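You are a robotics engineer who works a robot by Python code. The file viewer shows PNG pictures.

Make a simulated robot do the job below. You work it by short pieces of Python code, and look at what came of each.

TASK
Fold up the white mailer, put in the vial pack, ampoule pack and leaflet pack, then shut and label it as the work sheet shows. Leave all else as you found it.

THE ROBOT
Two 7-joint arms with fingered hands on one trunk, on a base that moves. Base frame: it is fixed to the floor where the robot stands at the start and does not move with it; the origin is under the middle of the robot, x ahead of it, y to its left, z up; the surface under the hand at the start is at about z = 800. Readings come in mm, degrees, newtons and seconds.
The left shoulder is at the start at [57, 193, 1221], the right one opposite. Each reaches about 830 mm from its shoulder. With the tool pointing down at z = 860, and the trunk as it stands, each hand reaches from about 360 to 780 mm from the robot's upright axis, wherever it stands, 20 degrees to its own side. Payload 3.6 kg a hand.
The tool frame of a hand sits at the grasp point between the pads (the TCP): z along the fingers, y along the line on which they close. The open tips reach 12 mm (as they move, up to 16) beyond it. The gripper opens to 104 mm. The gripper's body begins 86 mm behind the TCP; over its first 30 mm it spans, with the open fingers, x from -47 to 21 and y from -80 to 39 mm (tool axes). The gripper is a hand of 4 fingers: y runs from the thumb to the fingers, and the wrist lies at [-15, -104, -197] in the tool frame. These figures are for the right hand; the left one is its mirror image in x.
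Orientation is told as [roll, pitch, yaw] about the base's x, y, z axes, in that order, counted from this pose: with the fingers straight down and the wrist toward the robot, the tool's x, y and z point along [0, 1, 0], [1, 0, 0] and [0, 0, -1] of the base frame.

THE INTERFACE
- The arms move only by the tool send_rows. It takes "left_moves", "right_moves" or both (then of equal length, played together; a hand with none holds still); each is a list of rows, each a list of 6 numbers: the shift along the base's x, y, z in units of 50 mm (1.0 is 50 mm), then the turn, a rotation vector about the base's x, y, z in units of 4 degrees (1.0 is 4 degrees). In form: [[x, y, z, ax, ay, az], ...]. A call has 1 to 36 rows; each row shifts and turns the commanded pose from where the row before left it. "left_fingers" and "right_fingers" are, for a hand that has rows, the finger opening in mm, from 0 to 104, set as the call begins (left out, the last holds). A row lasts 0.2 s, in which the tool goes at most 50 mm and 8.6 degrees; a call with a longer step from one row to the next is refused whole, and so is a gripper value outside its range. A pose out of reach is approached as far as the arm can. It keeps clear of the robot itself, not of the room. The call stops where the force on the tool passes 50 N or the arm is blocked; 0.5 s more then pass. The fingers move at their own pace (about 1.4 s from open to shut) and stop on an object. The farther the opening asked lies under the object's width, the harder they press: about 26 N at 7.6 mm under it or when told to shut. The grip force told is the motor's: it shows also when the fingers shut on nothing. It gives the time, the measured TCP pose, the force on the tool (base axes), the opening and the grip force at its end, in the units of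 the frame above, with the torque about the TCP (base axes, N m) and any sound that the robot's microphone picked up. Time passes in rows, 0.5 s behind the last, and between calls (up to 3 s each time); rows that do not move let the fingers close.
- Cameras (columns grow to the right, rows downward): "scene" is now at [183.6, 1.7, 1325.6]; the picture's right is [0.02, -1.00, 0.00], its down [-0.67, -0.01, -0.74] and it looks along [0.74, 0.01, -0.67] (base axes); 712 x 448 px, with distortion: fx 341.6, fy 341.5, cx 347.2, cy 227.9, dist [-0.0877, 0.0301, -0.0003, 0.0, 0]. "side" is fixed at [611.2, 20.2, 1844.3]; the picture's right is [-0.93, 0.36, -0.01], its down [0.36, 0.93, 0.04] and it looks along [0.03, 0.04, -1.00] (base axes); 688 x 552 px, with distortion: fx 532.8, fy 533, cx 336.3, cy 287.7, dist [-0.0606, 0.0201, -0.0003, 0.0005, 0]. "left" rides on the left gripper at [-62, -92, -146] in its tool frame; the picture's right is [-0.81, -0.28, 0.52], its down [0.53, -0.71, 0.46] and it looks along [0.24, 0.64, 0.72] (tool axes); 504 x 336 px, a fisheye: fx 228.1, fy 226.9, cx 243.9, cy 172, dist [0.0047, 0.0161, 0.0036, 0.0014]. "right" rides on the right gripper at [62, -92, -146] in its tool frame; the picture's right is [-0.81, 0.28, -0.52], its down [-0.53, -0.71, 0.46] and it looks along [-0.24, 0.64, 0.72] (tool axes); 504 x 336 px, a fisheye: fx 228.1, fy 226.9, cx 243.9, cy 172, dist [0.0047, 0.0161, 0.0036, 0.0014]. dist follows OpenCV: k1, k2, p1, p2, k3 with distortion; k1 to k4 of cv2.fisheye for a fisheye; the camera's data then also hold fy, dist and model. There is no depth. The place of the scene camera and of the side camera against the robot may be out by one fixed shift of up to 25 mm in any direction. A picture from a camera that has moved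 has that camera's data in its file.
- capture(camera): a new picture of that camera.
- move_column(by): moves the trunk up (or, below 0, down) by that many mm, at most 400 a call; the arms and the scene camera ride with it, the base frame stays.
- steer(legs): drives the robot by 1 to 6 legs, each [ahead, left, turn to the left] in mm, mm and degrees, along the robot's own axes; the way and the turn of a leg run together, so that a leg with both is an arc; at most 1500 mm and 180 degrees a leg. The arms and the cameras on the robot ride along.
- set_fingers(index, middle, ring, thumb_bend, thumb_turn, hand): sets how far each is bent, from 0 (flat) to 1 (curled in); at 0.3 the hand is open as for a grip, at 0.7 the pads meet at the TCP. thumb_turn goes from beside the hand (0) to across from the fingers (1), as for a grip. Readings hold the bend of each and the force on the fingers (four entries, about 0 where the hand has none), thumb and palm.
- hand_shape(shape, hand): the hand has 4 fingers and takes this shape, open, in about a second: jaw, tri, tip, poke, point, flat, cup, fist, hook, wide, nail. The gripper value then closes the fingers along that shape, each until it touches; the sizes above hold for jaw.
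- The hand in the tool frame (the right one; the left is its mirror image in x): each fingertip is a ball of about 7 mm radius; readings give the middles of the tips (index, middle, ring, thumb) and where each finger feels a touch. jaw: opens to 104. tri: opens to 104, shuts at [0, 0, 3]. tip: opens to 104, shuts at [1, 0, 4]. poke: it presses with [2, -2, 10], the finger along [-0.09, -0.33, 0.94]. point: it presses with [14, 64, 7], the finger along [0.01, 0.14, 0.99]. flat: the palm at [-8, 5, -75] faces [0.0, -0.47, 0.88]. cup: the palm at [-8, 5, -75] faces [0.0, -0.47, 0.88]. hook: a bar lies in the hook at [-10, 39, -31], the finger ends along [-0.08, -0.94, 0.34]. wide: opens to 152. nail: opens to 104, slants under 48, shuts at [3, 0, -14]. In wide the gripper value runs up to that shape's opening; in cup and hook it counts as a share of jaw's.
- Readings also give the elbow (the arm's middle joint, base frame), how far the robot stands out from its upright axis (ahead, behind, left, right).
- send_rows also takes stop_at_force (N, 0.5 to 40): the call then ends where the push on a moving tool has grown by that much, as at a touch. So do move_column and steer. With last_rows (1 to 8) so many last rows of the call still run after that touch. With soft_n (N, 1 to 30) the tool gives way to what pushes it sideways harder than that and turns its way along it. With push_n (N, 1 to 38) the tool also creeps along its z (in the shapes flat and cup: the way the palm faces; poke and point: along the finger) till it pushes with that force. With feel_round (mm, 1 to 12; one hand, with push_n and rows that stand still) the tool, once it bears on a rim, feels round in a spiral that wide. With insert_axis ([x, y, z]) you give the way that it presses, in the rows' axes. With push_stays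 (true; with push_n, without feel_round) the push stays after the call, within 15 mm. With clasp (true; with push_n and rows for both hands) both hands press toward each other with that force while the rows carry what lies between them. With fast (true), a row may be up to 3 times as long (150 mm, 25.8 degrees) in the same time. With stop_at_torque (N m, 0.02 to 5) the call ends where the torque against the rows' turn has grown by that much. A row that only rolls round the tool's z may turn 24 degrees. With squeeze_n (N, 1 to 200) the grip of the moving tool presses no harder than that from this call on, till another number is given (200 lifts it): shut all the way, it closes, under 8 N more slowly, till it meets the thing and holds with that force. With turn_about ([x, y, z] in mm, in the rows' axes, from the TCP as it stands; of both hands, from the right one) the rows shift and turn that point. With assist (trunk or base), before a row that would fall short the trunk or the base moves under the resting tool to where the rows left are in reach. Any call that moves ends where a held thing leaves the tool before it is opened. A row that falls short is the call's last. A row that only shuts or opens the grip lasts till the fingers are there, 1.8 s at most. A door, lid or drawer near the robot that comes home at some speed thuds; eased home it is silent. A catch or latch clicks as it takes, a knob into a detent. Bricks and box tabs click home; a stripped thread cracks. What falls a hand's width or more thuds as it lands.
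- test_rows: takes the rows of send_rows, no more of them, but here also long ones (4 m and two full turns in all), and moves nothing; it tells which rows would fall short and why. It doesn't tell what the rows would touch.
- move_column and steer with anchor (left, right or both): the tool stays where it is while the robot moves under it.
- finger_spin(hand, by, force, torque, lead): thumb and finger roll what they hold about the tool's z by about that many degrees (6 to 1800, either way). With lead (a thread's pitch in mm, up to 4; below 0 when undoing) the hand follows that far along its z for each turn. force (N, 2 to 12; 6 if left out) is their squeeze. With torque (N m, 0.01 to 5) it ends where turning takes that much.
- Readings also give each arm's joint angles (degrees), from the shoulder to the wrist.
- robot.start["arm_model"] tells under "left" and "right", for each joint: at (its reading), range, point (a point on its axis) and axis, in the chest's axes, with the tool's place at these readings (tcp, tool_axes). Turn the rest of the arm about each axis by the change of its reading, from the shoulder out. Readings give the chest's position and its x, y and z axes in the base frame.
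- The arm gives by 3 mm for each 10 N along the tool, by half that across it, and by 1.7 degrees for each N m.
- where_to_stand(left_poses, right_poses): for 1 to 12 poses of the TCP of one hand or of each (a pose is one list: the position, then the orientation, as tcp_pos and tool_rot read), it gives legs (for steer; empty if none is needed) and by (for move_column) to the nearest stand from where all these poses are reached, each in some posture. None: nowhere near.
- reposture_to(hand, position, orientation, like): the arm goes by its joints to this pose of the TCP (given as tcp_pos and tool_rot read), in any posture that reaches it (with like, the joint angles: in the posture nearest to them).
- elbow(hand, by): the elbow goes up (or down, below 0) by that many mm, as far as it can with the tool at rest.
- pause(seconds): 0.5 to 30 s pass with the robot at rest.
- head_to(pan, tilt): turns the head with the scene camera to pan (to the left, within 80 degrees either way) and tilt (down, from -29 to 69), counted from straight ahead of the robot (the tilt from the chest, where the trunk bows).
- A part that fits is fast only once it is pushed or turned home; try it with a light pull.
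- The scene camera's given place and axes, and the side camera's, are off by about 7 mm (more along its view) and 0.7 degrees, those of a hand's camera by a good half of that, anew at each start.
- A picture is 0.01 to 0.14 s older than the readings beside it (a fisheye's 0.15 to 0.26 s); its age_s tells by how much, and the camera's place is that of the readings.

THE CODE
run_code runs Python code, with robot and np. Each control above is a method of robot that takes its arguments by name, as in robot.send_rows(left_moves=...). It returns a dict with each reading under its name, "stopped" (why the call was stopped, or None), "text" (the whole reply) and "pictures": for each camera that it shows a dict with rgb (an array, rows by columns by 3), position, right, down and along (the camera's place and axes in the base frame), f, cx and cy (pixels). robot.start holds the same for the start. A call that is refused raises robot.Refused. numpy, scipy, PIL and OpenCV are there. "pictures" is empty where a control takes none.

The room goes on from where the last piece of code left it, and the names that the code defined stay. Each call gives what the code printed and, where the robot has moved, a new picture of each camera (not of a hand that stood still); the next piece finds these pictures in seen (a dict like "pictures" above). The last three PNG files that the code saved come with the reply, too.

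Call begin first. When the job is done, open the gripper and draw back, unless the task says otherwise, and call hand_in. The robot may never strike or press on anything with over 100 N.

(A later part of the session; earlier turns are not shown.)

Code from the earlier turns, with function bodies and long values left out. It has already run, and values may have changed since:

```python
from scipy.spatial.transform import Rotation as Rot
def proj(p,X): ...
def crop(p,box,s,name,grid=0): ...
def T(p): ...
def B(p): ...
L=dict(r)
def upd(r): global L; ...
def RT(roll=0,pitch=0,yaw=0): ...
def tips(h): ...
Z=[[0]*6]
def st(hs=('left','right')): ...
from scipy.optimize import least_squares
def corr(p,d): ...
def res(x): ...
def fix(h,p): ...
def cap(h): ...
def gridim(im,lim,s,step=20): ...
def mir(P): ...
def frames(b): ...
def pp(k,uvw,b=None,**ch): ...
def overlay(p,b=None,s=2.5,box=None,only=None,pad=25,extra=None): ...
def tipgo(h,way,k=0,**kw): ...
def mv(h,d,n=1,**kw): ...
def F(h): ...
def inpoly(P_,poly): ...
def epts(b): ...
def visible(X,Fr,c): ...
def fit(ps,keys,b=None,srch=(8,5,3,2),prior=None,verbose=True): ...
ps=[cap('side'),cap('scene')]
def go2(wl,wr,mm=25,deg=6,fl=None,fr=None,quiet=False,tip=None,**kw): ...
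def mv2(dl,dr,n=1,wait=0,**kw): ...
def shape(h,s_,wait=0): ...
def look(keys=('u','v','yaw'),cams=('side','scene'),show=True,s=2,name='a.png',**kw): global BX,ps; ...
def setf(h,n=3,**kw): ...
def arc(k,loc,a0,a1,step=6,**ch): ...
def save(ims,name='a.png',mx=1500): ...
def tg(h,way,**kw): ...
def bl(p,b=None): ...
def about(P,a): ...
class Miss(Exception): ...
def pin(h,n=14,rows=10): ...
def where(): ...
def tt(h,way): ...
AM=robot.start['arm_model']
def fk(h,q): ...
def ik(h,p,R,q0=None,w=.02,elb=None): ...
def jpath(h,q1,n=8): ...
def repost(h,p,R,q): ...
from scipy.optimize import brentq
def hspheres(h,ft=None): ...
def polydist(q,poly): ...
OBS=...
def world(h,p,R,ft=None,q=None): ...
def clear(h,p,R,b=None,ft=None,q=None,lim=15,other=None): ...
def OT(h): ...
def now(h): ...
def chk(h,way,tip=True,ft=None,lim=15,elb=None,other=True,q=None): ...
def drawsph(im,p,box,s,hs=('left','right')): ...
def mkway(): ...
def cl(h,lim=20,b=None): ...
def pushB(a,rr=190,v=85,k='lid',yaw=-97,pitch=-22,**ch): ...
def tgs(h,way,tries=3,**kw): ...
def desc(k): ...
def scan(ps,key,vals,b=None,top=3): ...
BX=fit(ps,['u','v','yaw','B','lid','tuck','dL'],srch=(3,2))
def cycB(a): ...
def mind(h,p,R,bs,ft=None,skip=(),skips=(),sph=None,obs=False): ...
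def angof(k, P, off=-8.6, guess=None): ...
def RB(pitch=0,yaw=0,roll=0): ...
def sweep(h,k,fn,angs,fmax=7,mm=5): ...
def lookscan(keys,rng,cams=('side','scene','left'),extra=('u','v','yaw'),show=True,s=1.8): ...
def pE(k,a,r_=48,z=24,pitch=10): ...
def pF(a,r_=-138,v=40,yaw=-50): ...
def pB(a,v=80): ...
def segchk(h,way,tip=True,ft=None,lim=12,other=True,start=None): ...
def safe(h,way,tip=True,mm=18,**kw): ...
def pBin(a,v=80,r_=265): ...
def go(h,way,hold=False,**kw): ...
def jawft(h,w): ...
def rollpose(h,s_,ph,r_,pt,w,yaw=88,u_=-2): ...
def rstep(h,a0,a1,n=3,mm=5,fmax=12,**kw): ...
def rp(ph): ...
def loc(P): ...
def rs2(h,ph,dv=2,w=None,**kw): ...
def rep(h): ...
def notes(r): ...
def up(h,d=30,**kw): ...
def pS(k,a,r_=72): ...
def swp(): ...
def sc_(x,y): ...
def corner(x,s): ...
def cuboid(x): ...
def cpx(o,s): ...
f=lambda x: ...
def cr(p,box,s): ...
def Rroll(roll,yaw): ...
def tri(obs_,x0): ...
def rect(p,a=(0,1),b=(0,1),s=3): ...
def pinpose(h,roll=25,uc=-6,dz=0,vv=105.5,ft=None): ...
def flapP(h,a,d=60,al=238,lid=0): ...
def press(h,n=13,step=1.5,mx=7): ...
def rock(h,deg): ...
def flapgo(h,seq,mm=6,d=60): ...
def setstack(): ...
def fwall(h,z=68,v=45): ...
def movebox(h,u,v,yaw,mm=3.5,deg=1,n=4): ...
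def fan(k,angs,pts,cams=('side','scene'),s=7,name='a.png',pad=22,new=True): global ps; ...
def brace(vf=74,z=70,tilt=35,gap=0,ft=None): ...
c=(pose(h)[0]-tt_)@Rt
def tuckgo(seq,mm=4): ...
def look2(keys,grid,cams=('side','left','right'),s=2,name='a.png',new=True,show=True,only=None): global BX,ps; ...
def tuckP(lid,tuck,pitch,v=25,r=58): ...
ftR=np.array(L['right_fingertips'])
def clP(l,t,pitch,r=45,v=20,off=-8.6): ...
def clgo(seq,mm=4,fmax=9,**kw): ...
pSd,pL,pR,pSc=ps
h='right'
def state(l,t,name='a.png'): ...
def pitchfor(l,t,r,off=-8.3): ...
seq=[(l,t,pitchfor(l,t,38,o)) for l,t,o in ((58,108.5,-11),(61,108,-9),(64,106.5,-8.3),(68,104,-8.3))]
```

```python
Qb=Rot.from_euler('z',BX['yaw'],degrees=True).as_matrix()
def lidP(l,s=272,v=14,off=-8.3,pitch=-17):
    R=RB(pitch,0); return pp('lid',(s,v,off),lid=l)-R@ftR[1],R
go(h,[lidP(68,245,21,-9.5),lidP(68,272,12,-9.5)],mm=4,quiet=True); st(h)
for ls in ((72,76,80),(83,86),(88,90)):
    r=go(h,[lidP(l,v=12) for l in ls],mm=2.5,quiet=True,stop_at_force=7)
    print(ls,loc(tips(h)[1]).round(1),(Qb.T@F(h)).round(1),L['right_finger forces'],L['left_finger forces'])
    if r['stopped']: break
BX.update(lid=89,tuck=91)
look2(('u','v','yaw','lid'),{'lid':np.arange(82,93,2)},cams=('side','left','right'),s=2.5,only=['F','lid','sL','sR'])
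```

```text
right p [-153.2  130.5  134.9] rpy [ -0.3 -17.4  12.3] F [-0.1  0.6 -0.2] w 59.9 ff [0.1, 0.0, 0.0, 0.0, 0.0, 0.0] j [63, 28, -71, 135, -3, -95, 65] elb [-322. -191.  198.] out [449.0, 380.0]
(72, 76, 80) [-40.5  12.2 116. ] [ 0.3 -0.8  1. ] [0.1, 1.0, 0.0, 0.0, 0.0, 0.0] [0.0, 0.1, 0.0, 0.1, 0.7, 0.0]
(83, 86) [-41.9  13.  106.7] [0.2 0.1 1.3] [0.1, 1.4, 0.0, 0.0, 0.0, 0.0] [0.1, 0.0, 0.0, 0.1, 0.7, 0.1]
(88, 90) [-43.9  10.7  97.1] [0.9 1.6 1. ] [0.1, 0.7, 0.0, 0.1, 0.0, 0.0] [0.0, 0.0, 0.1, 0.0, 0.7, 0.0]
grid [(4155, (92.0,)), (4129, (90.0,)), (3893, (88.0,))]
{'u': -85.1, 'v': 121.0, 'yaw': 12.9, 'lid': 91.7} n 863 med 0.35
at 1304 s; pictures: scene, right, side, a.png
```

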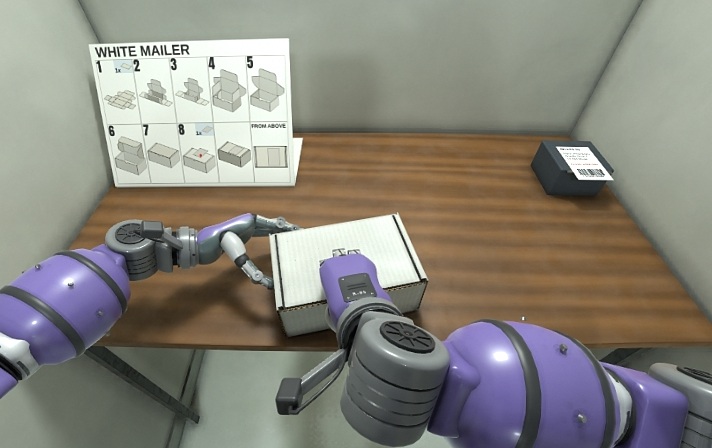

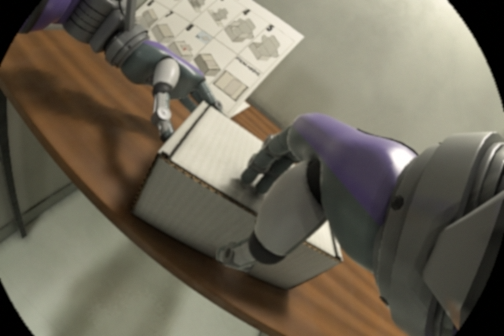

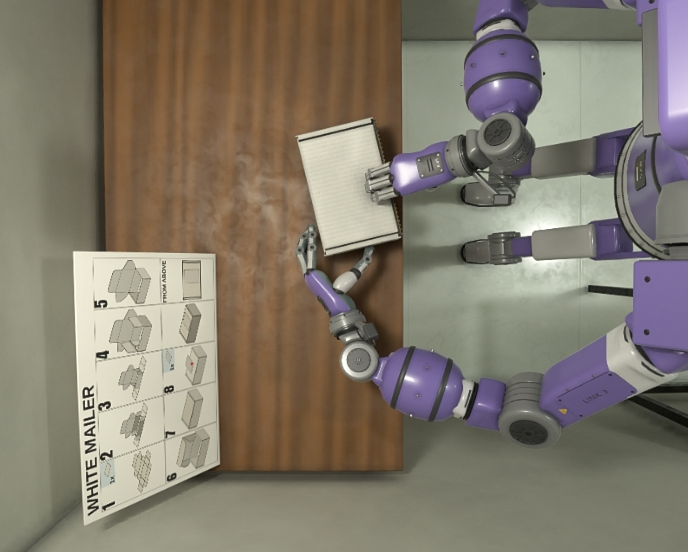

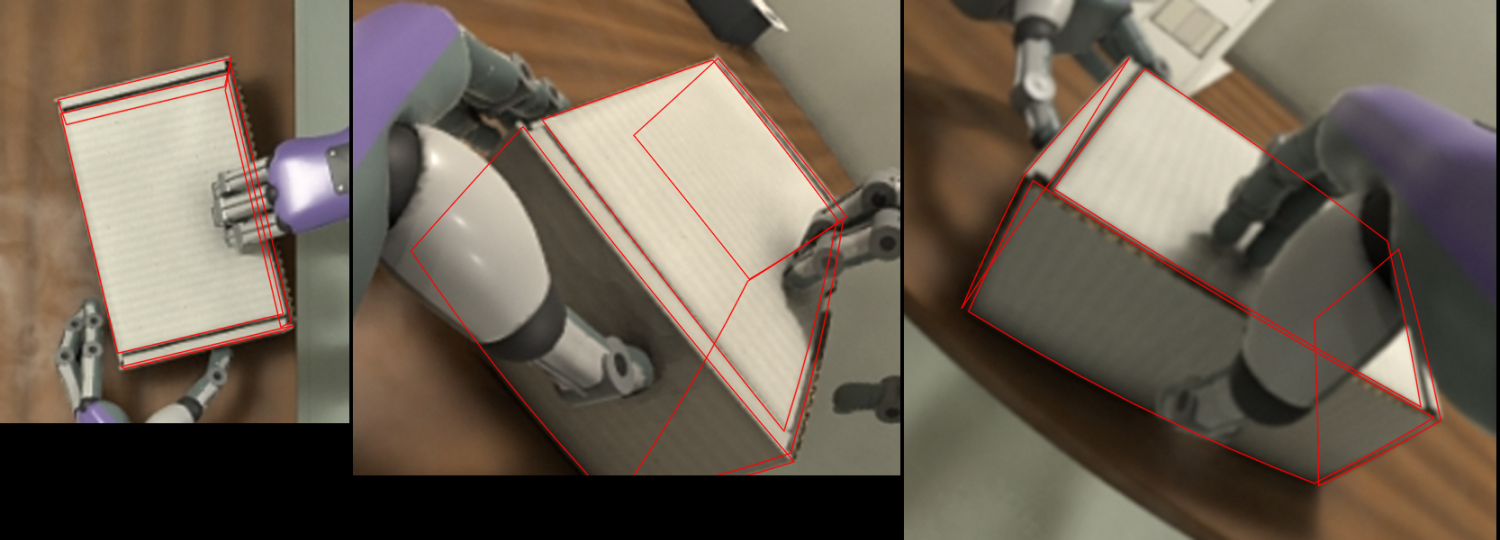

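```python
r=mv(h,(0,0,-9),9,stop_at_force=4); print(loc(tips(h)[1]).round(1),(Qb.T@F(h)).round(1),L['right_finger forces'])
r=upd(robot.pause(seconds=3)); notes(r); print(L['right_finger forces'])
c0=cap('left')
r=mv(h,(0,0,14),7); r=mv(h,(-10,-5,30),3); print(L['right_finger forces'])
r=upd(robot.pause(seconds=3)); notes(r)
look2(('u','v','yaw','lid'),{'lid':np.arange(82,95,2)},cams=('side','left','right'),s=2.5,only=['F','lid','sL','sR'],show=False)
save([cr(c0,(200,120,400,336),4),cr(ps[1],(200,120,400,336),4)],'a.png',mx=1700)
```

```text
>> stopped in row 8 (right hand): the force on the tool changed by as much as was asked; the commanded pose now lies on the row's line, as far along as the tool got
[-41.   13.5  92.3] [ 0.6 -0.1  1.3] [0.1, 1.4, 0.0, 0.0, 0.0, 0.0]
[0.0, 0.3, 0.0, 0.1, 0.1, 0.0]
[0.0, 0.0, 0.0, 0.1, 0.0, 0.0]
grid [(4610, (92.0,)), (4389, (94.0,)), (4348, (90.0,))]
{'u': -85.5, 'v': 120.9, 'yaw': 13.0, 'lid': 92.8} n 889 med 0.28
at 1319 s; pictures: scene, right, side, a.png
```

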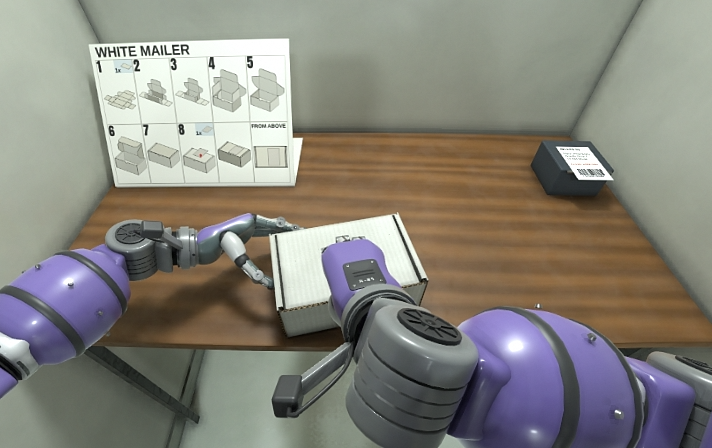

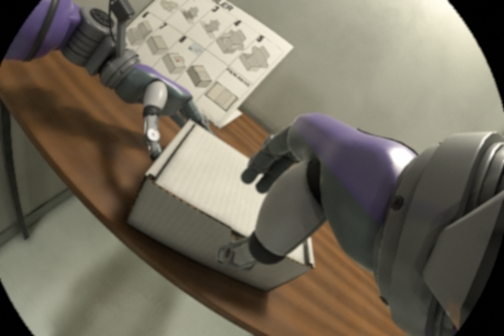

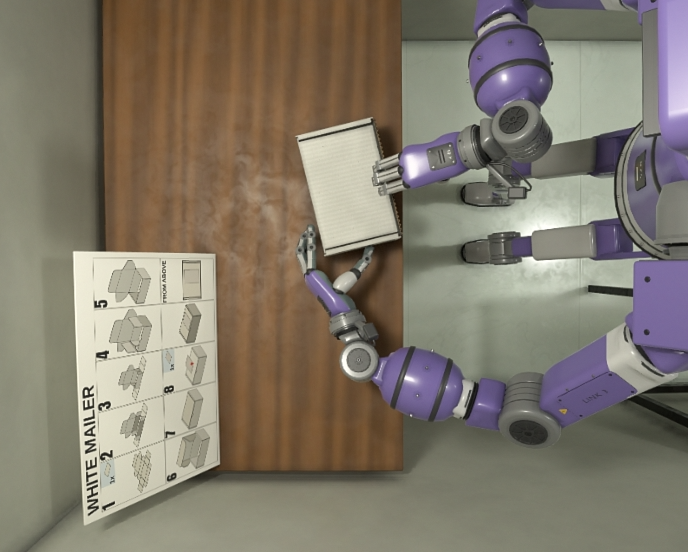

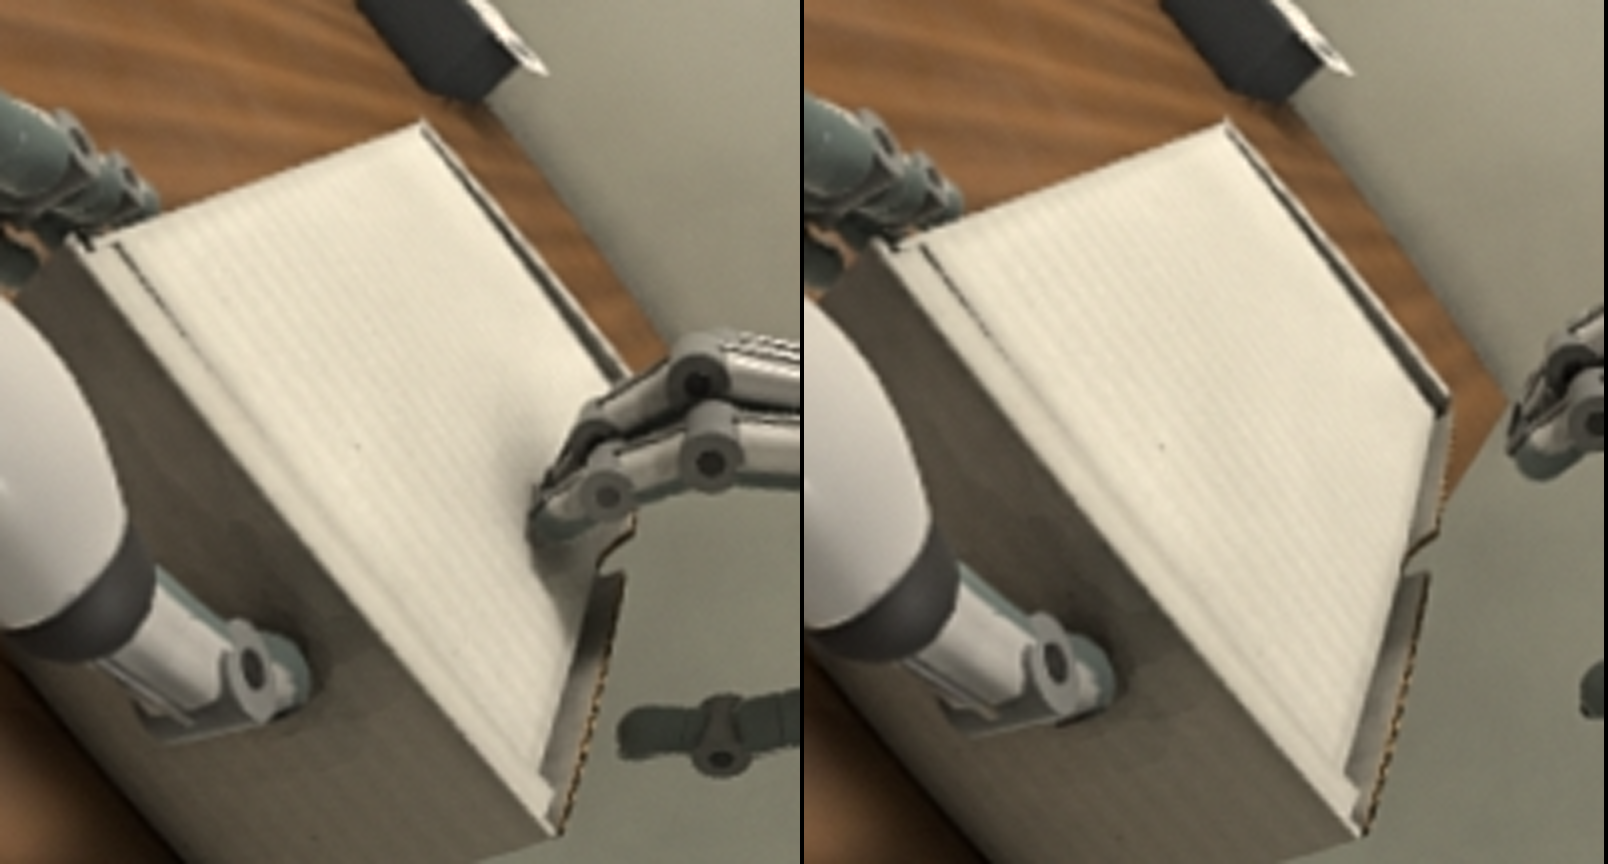

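```python
BX.update(tuck=88)
Qb=Rot.from_euler('z',BX['yaw'],degrees=True).as_matrix()
mv('left',Qb@[12,12,0],3); mv('left',Qb@[5,110,30],7)
go('left',[((-110,400,150),RT(-20,-10,-20))],mm=18,f=45)
h='right'
Rp_=RT(0,-42,5)
way=[(bl((-115,40,135)),RT(0,-30,8)),(bl((-110,75,85)),Rp_),(bl((-98,75,55)),Rp_)]
upd(robot.send_rows(right_moves=Z*5,right_fingers=2))
chk(h,way,tip=False)
safe(h,way,tip=False,mm=10,deg=3)
r=mv(h,(40,0,0),14,stop_at_force=5)
BX.update(u=-72,v=121,yaw=4)
look2(('u','v','yaw'),{'u':np.arange(-84,-62,5),'yaw':np.arange(0,13,3)},cams=('side','left'),s=2.5,only=['F','lid','sL','sR'])
```

```text
left p [-112.   400.   150.8] rpy [-20.   -9.8 -20.3] F [ 0.5  0.2 -0.3] w 43.7 ff [0.0, 0.0, 0.0, 0.0, 0.1, 0.0] j [42, 83, -34, 112, 100, -31, -3] elb [-472.  620.  372.] out [567.0, 387.0]
[-207.  134.  137.]   
[-210.  169.   87.]   
[-198.  172.   57.]   F:idxT=12
 seg 2 F:idxT=12@1.0
right p [-197.   171.9   56.4] rpy [  0.1 -41.7   5.2] F [-0.5 -0.9 -0.7] w 0.0 ff [0.0, 0.1, 0.1, 0.1, 0.1, 0.0] j [49, 20, -95, 116, -55, -92, 87] elb [-381. -150.  143.] out [567.0, 327.0]
grid [(3622, (-64.0, 6.0)), (3621, (-64.0, 9.0)), (3307, (-69.0, 6.0))]
{'u': -64.6, 'v': 121.6, 'yaw': 6.7} n 682 med 0.35
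at 1336 s; pictures: scene, right, left, side, a.png
```

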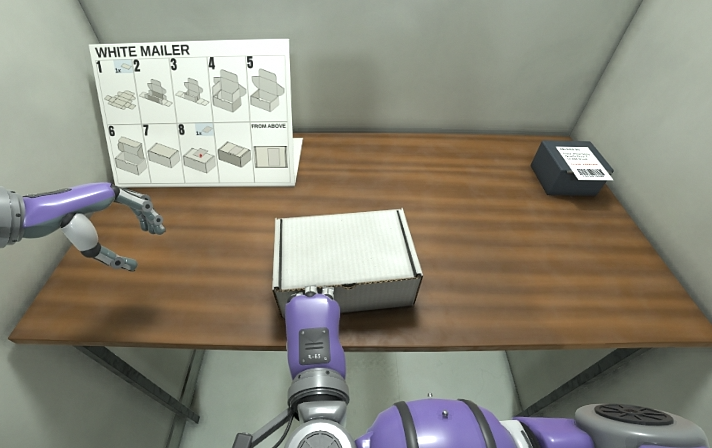

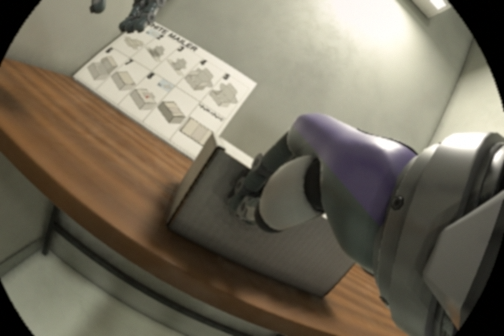

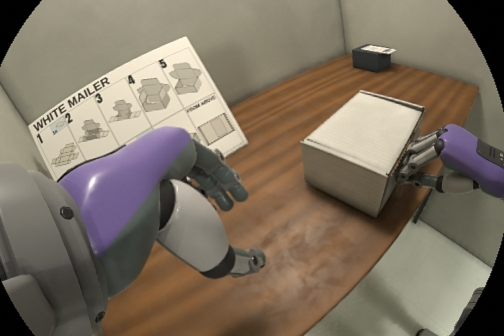

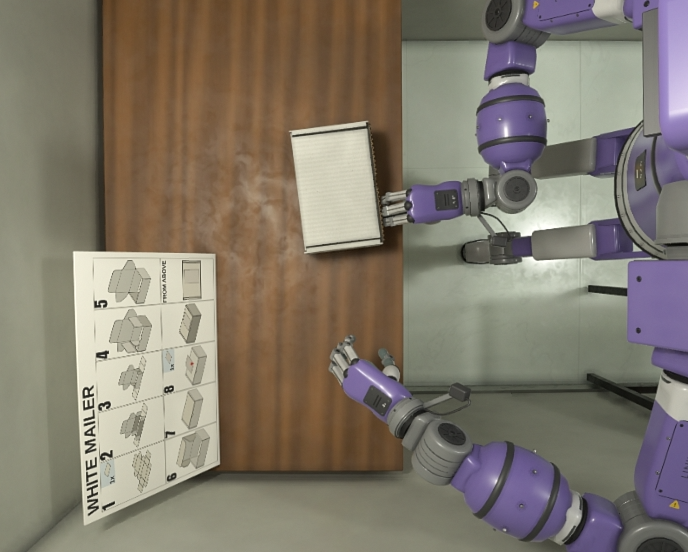

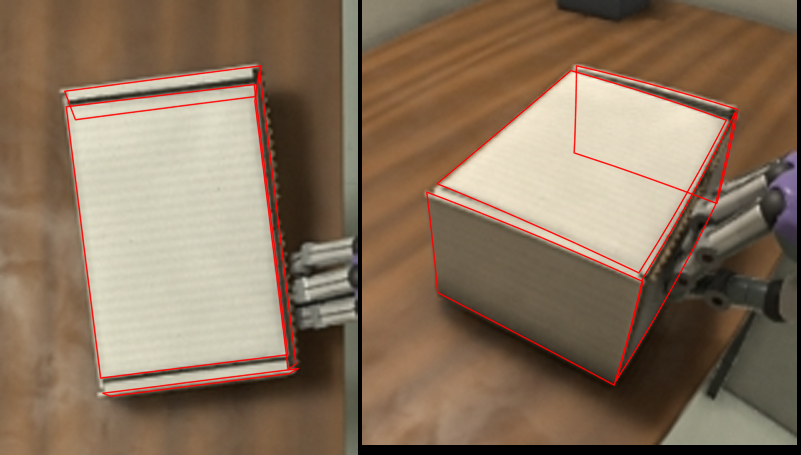

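```python
mv(h,(-25,0,0),3); mv(h,(-5,-10,75),5)
safe(h,[((-150,-20,150),RT(0,-30,0)),((-20,-200,130),RT(0,-35,-10))],tip=False,mm=20,deg=4,f=50)
pR1=cap('right')
r=upd(robot.head_to(pan=-35,tilt=35)); pSc=cap('scene')
c=proj(pSc,B(np.array([[215,-390,60.]])))[0].astype(int); print(c)
crop(pSc,(c[0]-60,c[1]-45,c[0]+60,c[1]+45),10,'a.png',10); bxS=(c[0]-60,c[1]-45)
print(proj(pR1,B(np.array([[215,-390,60.]]))))
```

```text
>> right hand out of reach, approached as far as the arm can: row 8 (row 8: joint 4 at its end (1 is at the shoulder); short by 14.0 mm and 1.0 degrees)
right p [-159.5   33.1  144.3] rpy [  0.7 -33.6   1.1] F [-0.4 -1.5  0.1] w 47.5 ff [0.0, 0.1, 0.0, 0.0, 0.1, 0.0] j [56, 46, -79, 144, -29, -91, 80] elb [-382. -276.  218.] out [566.0, 464.0]
right p [-159.5   33.1  144.3] rpy [  0.7 -33.6   1.1] F [-0.4 -1.5  0.1] w 47.5 ff [0.0, 0.1, 0.0, 0.0, 0.1, 0.0] j [56, 46, -79, 144, -29, -91, 80] elb [-382. -276.  218.] out [566.0, 464.0]
Traceback (most recent call last):
  File "code162", line 3, in <module>
    safe(h,[((-150,-20,150),RT(0,-30,0)),((-20,-200,130),RT(0,-35,-10))],tip=False,mm=20,deg=4,f=50)
    ~~~~^^^^^^^^^^^^^^^^^^^^^^^^^^^^^^^^^^^^^^^^^^^^^^^^^^^^^^^^^^^^^^^^^^^^^^^^^^^^^^^^^^^^^^^^^^^^
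  File "code76", line 18, in safe
    return (tgs if tip else go)(h,[w[:2] for w in way],mm=mm,**kw)
           ~~~~~~~~~~~~~~~~~~~~^^^^^^^^^^^^^^^^^^^^^^^^^^^^^^^^^^^
  File "code79", line 8, in go
    try: return _go1(h,wy,**kw)
                ~~~~^^^^^^^^^^^
  File "code29", line 11, in go
    if e>tol or a>4 or r['stopped']: st(h); raise Miss(f'{h} missed by {e:.1f} mm {a:.1f} deg {r["stopped"]}')
                                            ^^^^^^^^^^^^^^^^^^^^^^^^^^^^^^^^^^^^^^^^^^^^^^^^^^^^^^^^^^^^^^^^^^
Miss: right missed by 272.0 mm 11.6 deg None
at 1340 s; pictures: scene, right, side
```

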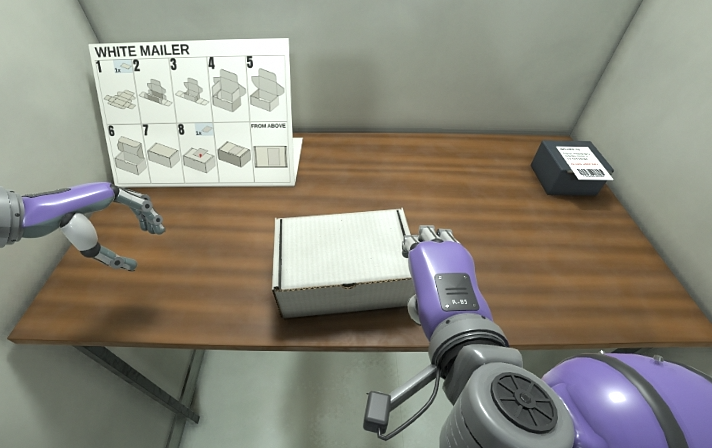

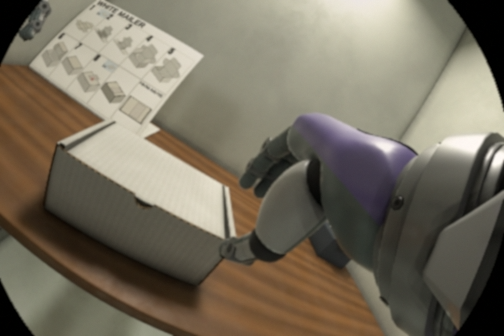

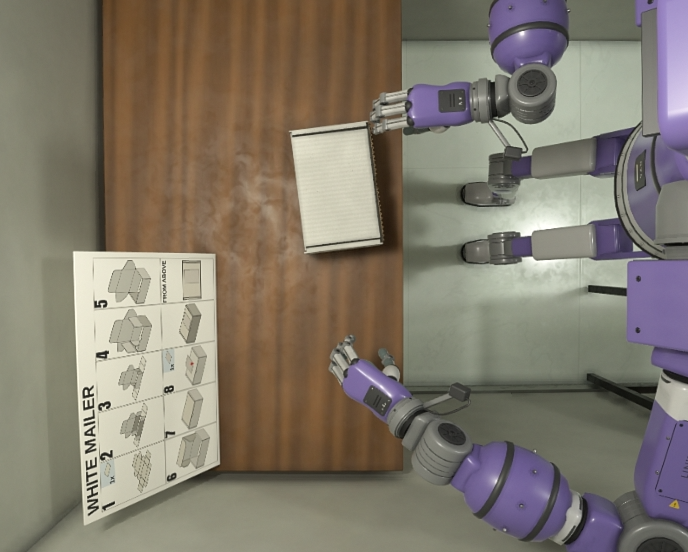

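```python
way=[((-100,-30,160),RT(0,-25,0)),((-30,-170,140),RT(0,-22,-25)),((50,-290,110),RT(0,-22,-48))]
chk(h,way,tip=False,lim=30)
safe(h,way,tip=False,mm=20,deg=4,f=50)
pR1=cap('right')
r=upd(robot.head_to(pan=-35,tilt=35)); pSc=cap('scene')
c=proj(pSc,B(np.array([[215,-390,60.]])))[0].astype(int); print(c)
crop(pSc,(c[0]-60,c[1]-45,c[0]+60,c[1]+45),10,'a.png',10); bxS=(c[0]-60,c[1]-45)
c=proj(pR1,B(np.array([[215,-390,60.]])))[0].astype(int); print(c); bxR=(c[0]-70,max(0,c[1]-60))
crop(pR1,(*bxR,bxR[0]+140,bxR[1]+120),8,'b.png',10)
```

```text
[-100  -30  160]   
[ -30 -170  140]   
[  50 -290  110]   
right p [  48.3 -291.6  110.8] rpy [ -0.3 -21.6 -47.6] F [ 1.4  0.1 -0.4] w 47.6 ff [0.1, 0.1, 0.0, 0.0, 0.0, 0.0] j [72, 50, -57, 86, 6, -78, 86] elb [-337. -294.  284.] out [567.0, 492.0]
[350 206]
[203 137]
at 1346 s; pictures: scene, right, side, a.png, b.png
```

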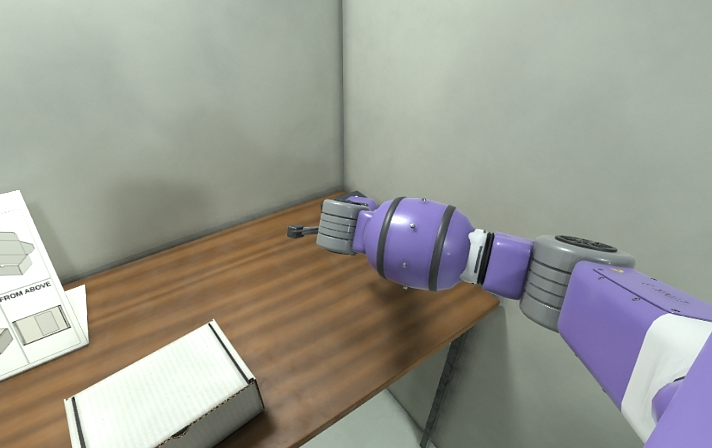

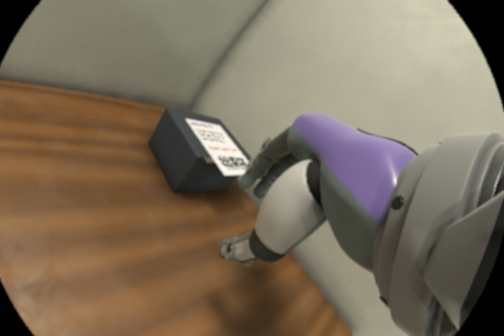

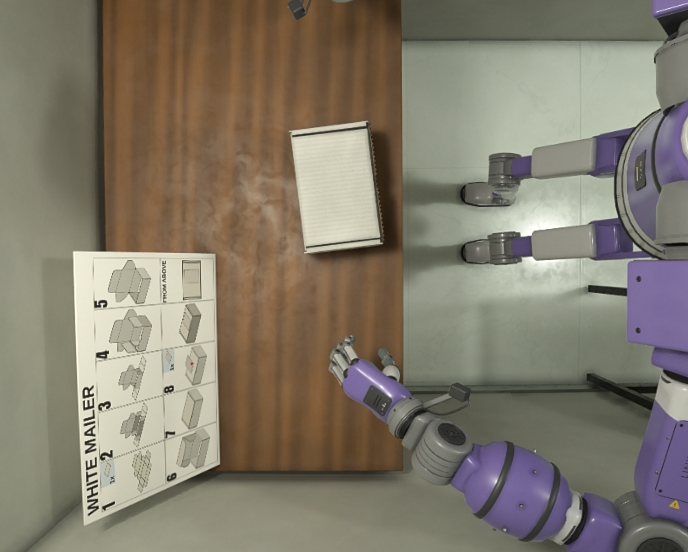

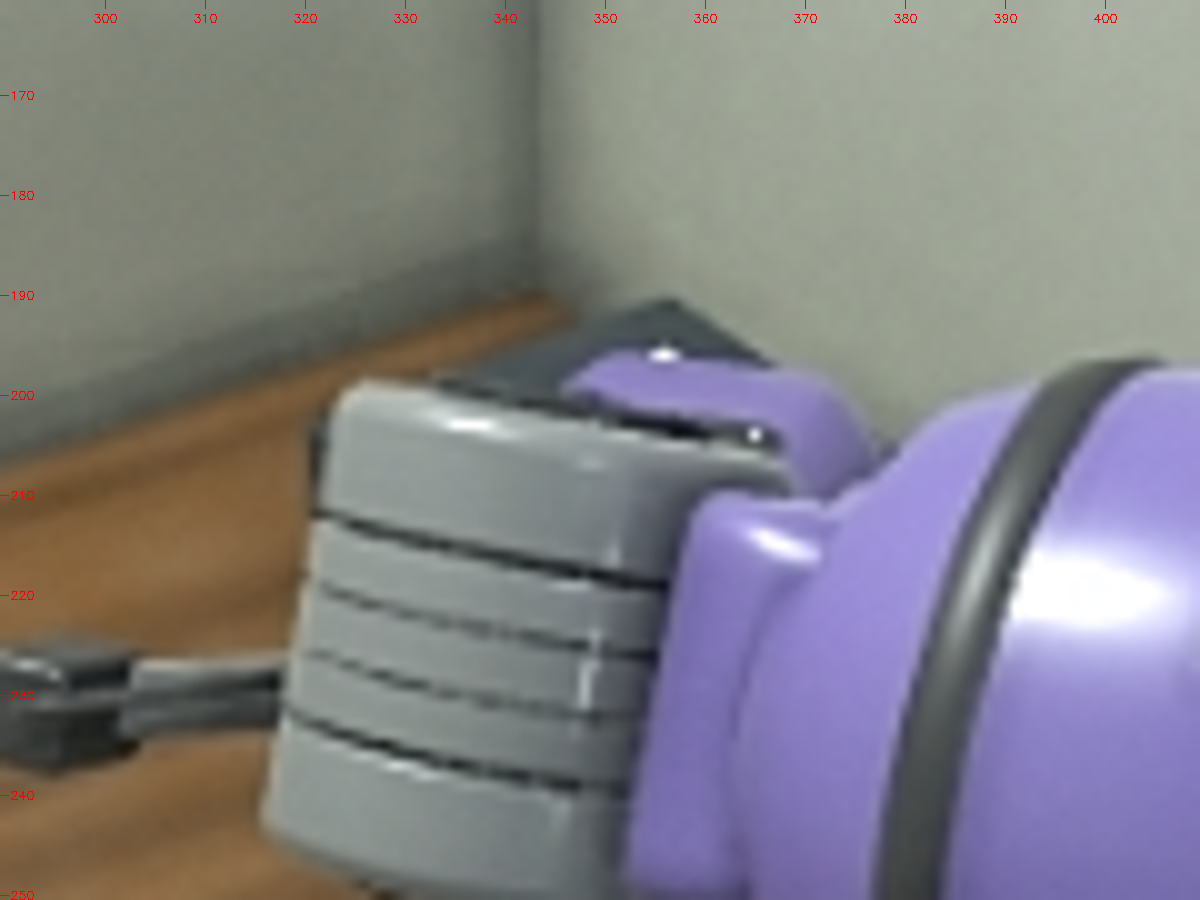

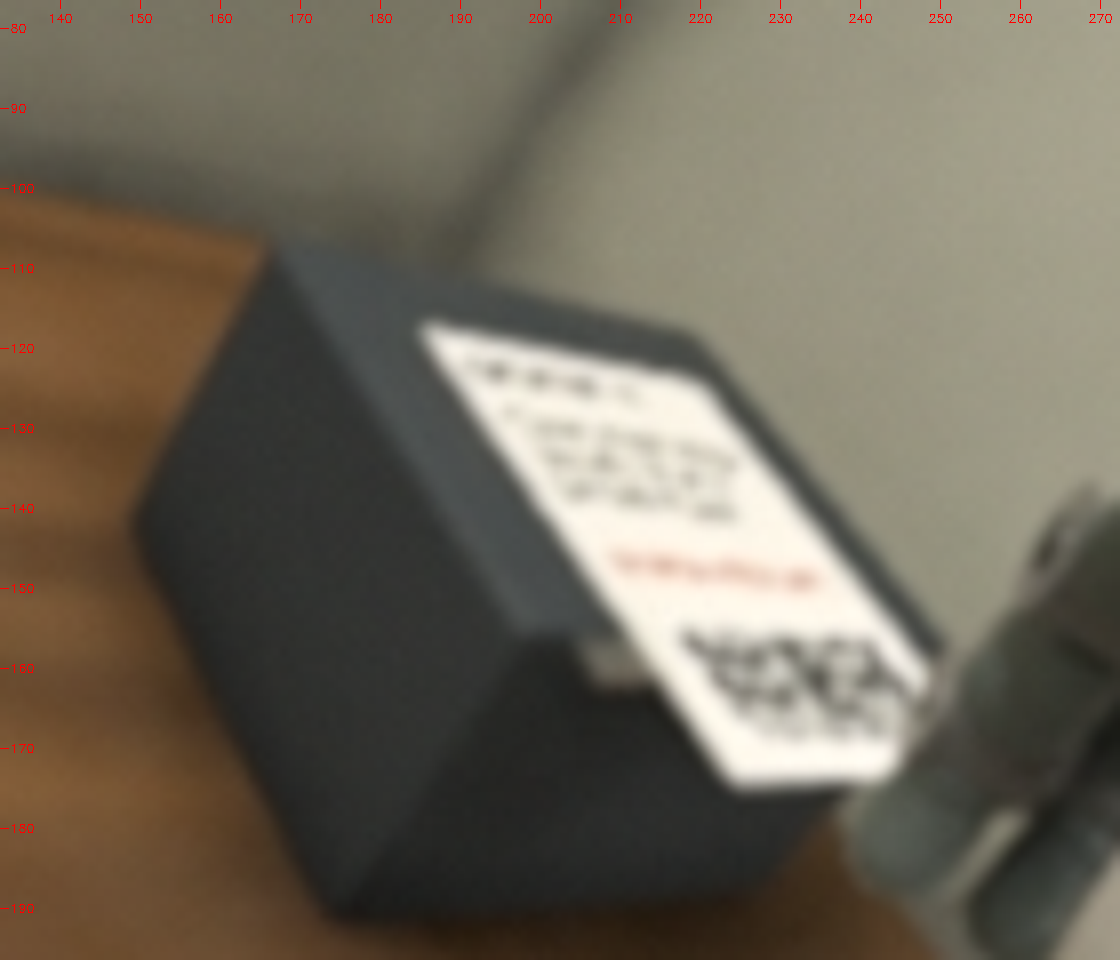

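```python
safe(h,[((70,-215,70),RT(0,-32,-62))],tip=False,mm=16,deg=4,f=10)
pR2=cap('right')
safe(h,[((-20,-230,90),RT(0,-22,0)),((-70,-230,90),RT(0,-10,20))],tip=False,mm=18,deg=5)
pSc=cap('scene')
c=proj(pSc,B(np.array([[215,-390,60.]])))[0].astype(int); bxS=(c[0]-50,c[1]-35)
crop(pSc,(*bxS,bxS[0]+100,bxS[1]+80),12,'a.png',10)
c=proj(pR2,B(np.array([[215,-390,60.]])))[0].astype(int); print(c); bxR2=(c[0]-65,max(0,c[1]-55))
crop(pR2,(*bxR2,bxR2[0]+140,bxR2[1]+120),8,'b.png',10); print(bxS,bxR,bxR2)
```

```text
right p [  67.4 -214.5   69.3] rpy [  0.  -32.4 -62.3] F [0.3 0.9 0. ] w 8.4 ff [0.1, 0.1, 0.0, 0.0, 0.0, 0.0] j [74, 27, -64, 67, -13, -93, 101] elb [-281. -189.  241.] out [566.0, 389.0]
right p [ -66.4 -232.4   90.7] rpy [ 0.2 -9.9 20.3] F [ 0.4 -0.2  0.6] w 8.3 ff [0.0, 0.0, 0.1, 0.0, 0.1, 0.1] j [87, 81, -88, 103, 72, -21, 10] elb [-439. -374.  382.] out [567.0, 557.0]
[214 133]
(np.int64(300), np.int64(171)) (np.int64(133), np.int64(77)) (np.int64(149), np.int64(78))
at 1352 s; pictures: scene, right, side, a.png, b.png
```

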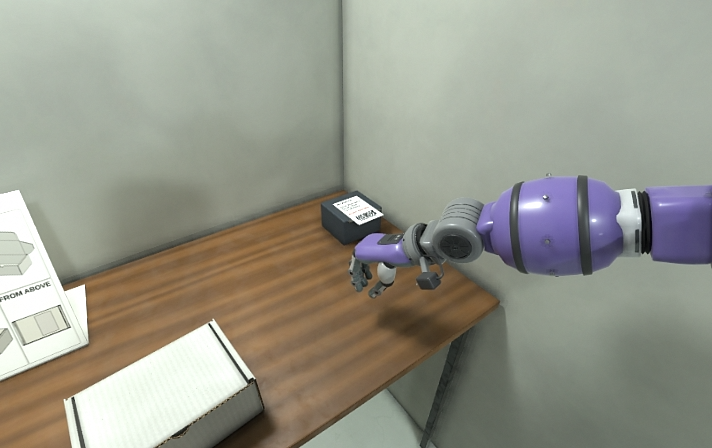

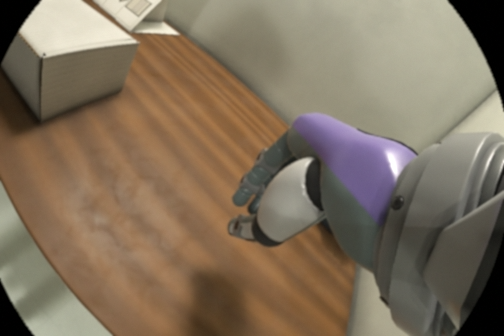

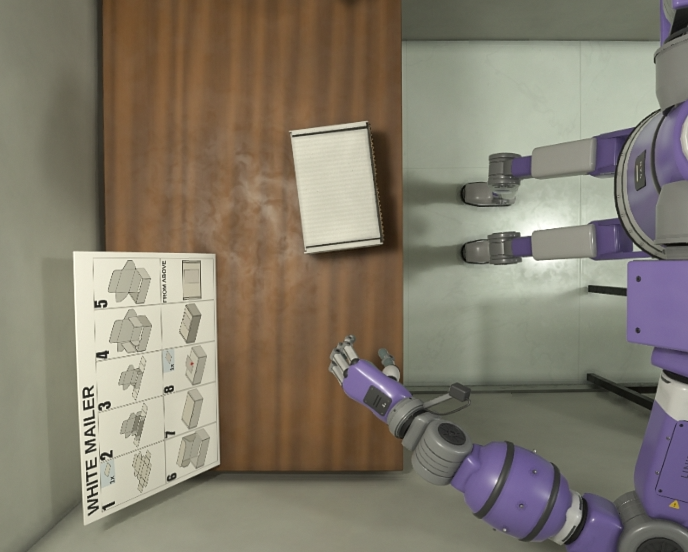

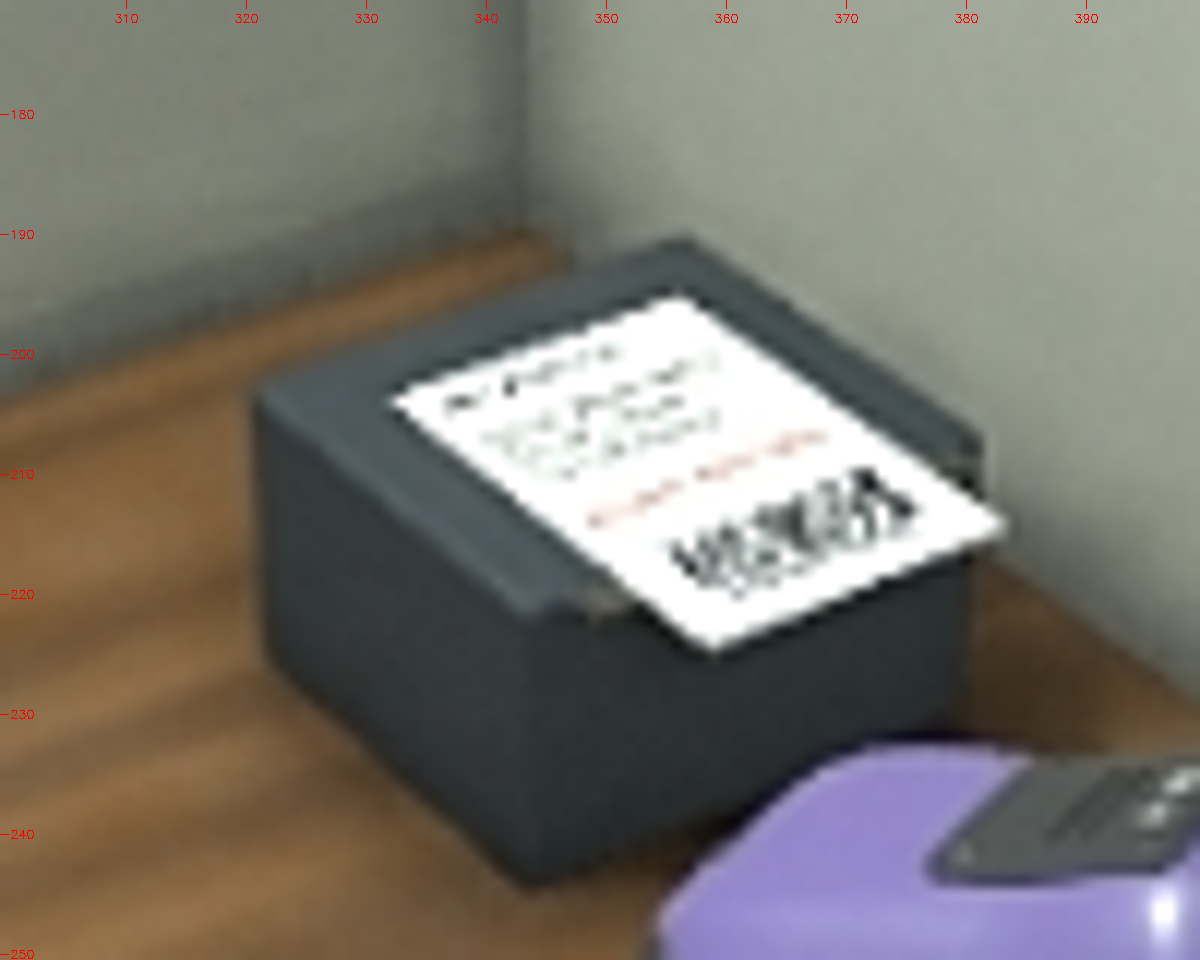

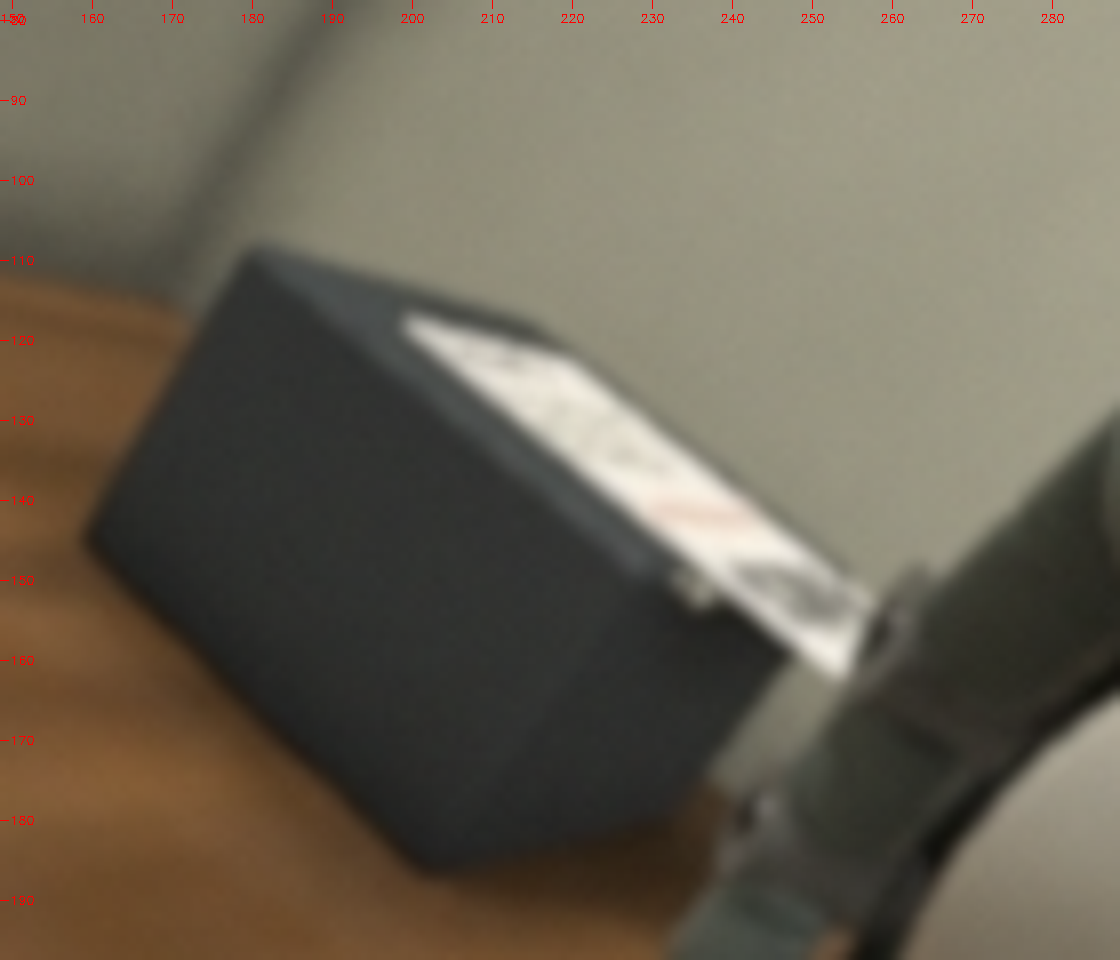

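```python
a=cpx((300,171),12); b=cpx((133,77),8); c=cpx((149,78),8)
obD=[(pSc,(1,1,1),a(253,395)),(pSc,(1,-1,1),a(680,236)),(pSc,(-1,-1,1),a(985,442)),(pSc,(-1,1,1),a(528,612)),(pSc,(1,1,0),a(266,662)),(pSc,(-1,1,0),a(532,888)),
(pR1,(1,1,1),b(272,245)),(pR1,(1,-1,1),b(695,335)),(pR1,(-1,1,1),b(520,632)),(pR1,(-1,-1,1),b(950,645)),(pR1,(1,1,0),b(132,520)),(pR1,(-1,1,0),b(330,918)),(pR1,(-1,-1,0),b(775,890)),
(pR2,(1,1,1),c(252,246)),(pR2,(1,-1,1),c(530,322)),(pR2,(-1,1,1),c(632,574)),(pR2,(1,1,0),c(84,540)),(pR2,(-1,1,0),c(428,877)),(pR2,(-1,-1,0),c(675,820))]
obL=[(pSc,(1,1,1),a(386,400)),(pSc,(1,-1,1),a(678,293)),(pSc,(-1,-1,1),a(1010,523)),(pSc,(-1,1,1),a(714,653)),
(pR1,(1,1,1),b(416,320)),(pR1,(1,-1,1),b(700,378)),(pR1,(-1,1,1),b(733,790)),(pR2,(1,1,1),c(397,316)),(pR2,(1,-1,1),c(565,354)),(pR2,(-1,1,1),c(840,680))]
def f(x): return np.concatenate([proj(p,B(corner(x[o:o+6],s)[None]))[0]-uv+(x[12:14] if p is pSc else 0) for o,ob in ((0,obD),(6,obL)) for p,s,uv in ob])
s=least_squares(f,[225,-390,0,110,120,70,200,-390,0,114,76,72,0,0]); DS,LB=s.x[:6],s.x[6:12]; print(DS.round(1),LB.round(1),s.x[12:].round(1),np.abs(s.fun).max().round(1),s.fun.std().round(2))
print('disp front',corner(DS,(-1,0,1)),'label front',corner(LB,(-1,0,1)))
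# peel bar end
print(tri([(pSc,np.array(a(600,615))-s.x[12:14]),(pR1,b(600,686)),(pR2,c(700,600))],[160,-340,68]))
```

```text
[ 211.  -394.5    0.2  106.9  119.7   70.9] [ 181.5 -395.1    0.1  118.9   78.8   73.6] [-2.3  2.1] 2.2 0.73
disp front [ 157.5 -394.7   70.9] label front [ 122.  -395.2   73.6]
(array([ 149. , -347.6,   69.4]), np.float64(0.30119407141793886))
at 1352 s; pictures: none, as the robot has not moved
```

```python
OBS['disp']=((149,-455,0),(265,-334,71))
h='right'
def RS(yaw,tilt=0,roll=0):
    # supinated: z along heading (tilted down), y down (fingers below)
    z=np.array([1.,0,0]); y=np.array([0,0,-1.]); R=np.c_[np.cross(y,z),y,z]
    return Rot.from_euler('z',yaw,degrees=True).as_matrix()@Rot.from_euler('y',tilt,degrees=True).as_matrix()@Rot.from_euler('x',roll,degrees=True).as_matrix()@R
def camfore(h,p,R,q):
    n,X,r_=world(h,p,R,None,q); n=np.array(n); a=np.isin(n,['cam']); b=np.isin(n,['fore'])
    return (np.linalg.norm(X[a][:,None]-X[b][None],axis=2)-r_[a][:,None]-r_[b][None]).min()
rng=np.random.default_rng(0); lo,hi=np.array(AM[h]['range'],float).T
def sols(h,p,R,elb=None,N=14):
    out=[]; lo,hi=np.array(AM[h]['range'],float).T
    for i in range(N):
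        q0=np.r_[60,35,-30,70,rng.uniform(lo[4:],hi[4:])]; q,e=ik(h,p,R,q0,w=.004,elb=elb)
        if e<2 and not any(np.abs(q[4:]-o[4:]).max()<25 for o in out): out.append(q)
    return out
for yaw in (-10,-25):
    p=np.array([134,-385,72.]); R=RS(yaw)
    for q in sols(h,p,R,elb=230):
        print(yaw,q.round(),fk(h,q)[2][3].round(),'cf',round(camfore(h,p,R,q)),clear(h,p,R,ft=jawft(h,20),q=q,lim=40))
        q2=q
        for pp_,RR in ((np.array([60,-300,130.]),RS(yaw,5)),(np.array([-30,-120,150.]),RS(yaw+3,10)),(np.array([-100,40,140.]),RS(yaw+6,14)),(bl((-47,-10,112)),RS(yaw+6.7,15))):
            q2,e=ik(h,pp_,RR,q2,elb=230); print('     ',q2.round(),round(e,1),'cf',round(camfore(h,pp_,RR,q2)))
```

```text
-10 [  72.   46.  -54.   45.   59.  -20. -170.] [-325. -278.  271.] cf 71 disp:midT=2 table:mid2=19
      [  46.   50.  -20.   92.   31.  -54. -149.] 0.0 cf 52
      [  50.   49.  -39.  124.   20.  -82. -123.] 0.0 cf 14
      [  69.   32.  -72.  130.   15. -102. -100.] 0.0 cf -25
      [  75.   21.  -83.  121.   16. -103.  -91.] 0.0 cf -36
-10 [  62.   35.  -14.   45. -135.   31.  -10.] [-327. -244.  231.] cf 74 disp:midT=2 table:mid2=19
      [  45.   49.  -19.   92. -150.   55.   29.] 0.0 cf 53
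      [  50.   49.  -39.  124. -160.   82.   57.] 0.0 cf 14
      [  74.   33.  -77.  130. -162.  101.   85.] 0.1 cf -29
      [  78.   22.  -87.  121. -162.  102.   93.] 0.1 cf -37
-10 [ 73.  10.  57.  45.   5. -45. 126.] [-271. -147.  230.] cf 81 disp:midT=2 table:mid2=19
      [ 74. -17.  67.  92. -12. -70. 122.] 0.0 cf 81
      [ 36. -21.  17. 124. -13. -87. 160.] 0.1 cf 63
      [ 19. -21. -13. 133. -22. -90. 170.] 29.6 cf 40
      [ 12. -21. -19. 129. -21. -82. 170.] 50.7 cf 42
-10 [ 62.  35. -13.  45.  44. -31. 169.] [-327. -243.  230.] cf 74 disp:midT=2 table:mid2=19
      [ 45.  14.  19.  92.  14. -70. 170.] 0.2 cf 65
      [ 36. -21.  17. 124. -13. -87. 160.] 0.1 cf 63
      [ 19. -21. -13. 133. -22. -90. 170.] 29.6 cf 40
      [ 12. -21. -19. 129. -21. -82. 170.] 50.7 cf 42
-10 [ 100.   46. -126.   44.  162.    2.  139.] [-287. -277.  342.] cf 69 disp:midT=2 table:mid2=19
      [ 123.   60. -145.   88.  162.   21.  137.] 33.7 cf 37
      [ 122.   58. -145.  123.  162.   54.  130.] 65.1 cf 26
      [ 30.   1. -31. 130. 162. 101.  28.] 0.2 cf 23
      [ 36.   3. -47. 121. 162. 102.  44.] 0.2 cf 9
-25 [  64.   34.  -23.   48.   15.  -35. -148.] [-318. -233.  231.] cf 59 disp:ringT=-4 table:mid2=19
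      [  52.   46.  -28.   92.   17.  -65. -129.] 0.0 cf 31
      [  59.   43.  -49.  120.   14.  -95. -107.] 0.0 cf -11
      [  73.   25.  -76.  123.   16. -113.  -86.] 0.0 cf -50
      [  76.   14.  -84.  113.   17. -112.  -79.] 0.0 cf -54
-25 [ 77.   2.  65.  48. 162.  34. -36.] [-255. -106.  238.] cf 76 disp:ringT=-4 table:mid2=19
      [ 71. -21.  60.  92. 157.  59. -36.] 0.0 cf 76
      [ 36. -21.   8. 120. 152.  84.   0.] 0.1 cf 52
      [ 23. -21. -25. 123. 137.  94.  23.] 0.0 cf 29
      [ 23. -21. -34. 113. 134.  93.  35.] 0.0 cf 20
-25 [  66.   37.  -33.   48. -162.   34.   39.] [-317. -244.  241.] cf 57 disp:ringT=-4 table:mid2=19
      [  54.   49.  -33.   92. -162.   64.   55.] 0.1 cf 30
      [  67.   48.  -60.  120. -162.   93.   80.] 0.3 cf -15
      [  76.   25.  -78.  123. -162.  112.   97.] 0.0 cf -51
      [  77.   14.  -84.  113. -162.  112.  103.] 0.0 cf -54
-25 [ 74.   3.  58.  48. -16. -34. 149.] [-262. -112.  230.] cf 75 disp:ringT=-4 table:mid2=19
      [ 71. -21.  60.  92. -23. -59. 144.] 0.0 cf 77
      [ 37. -21.  13. 122. -22. -86. 170.] 21.1 cf 40
      [ 19. -21. -12. 134. -25. -91. 170.] 70.9 cf 22
      [ 11. -21. -18. 130. -22. -79. 170.] 92.3 cf 41
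at 1352 s; pictures: none, as the robot has not moved
```

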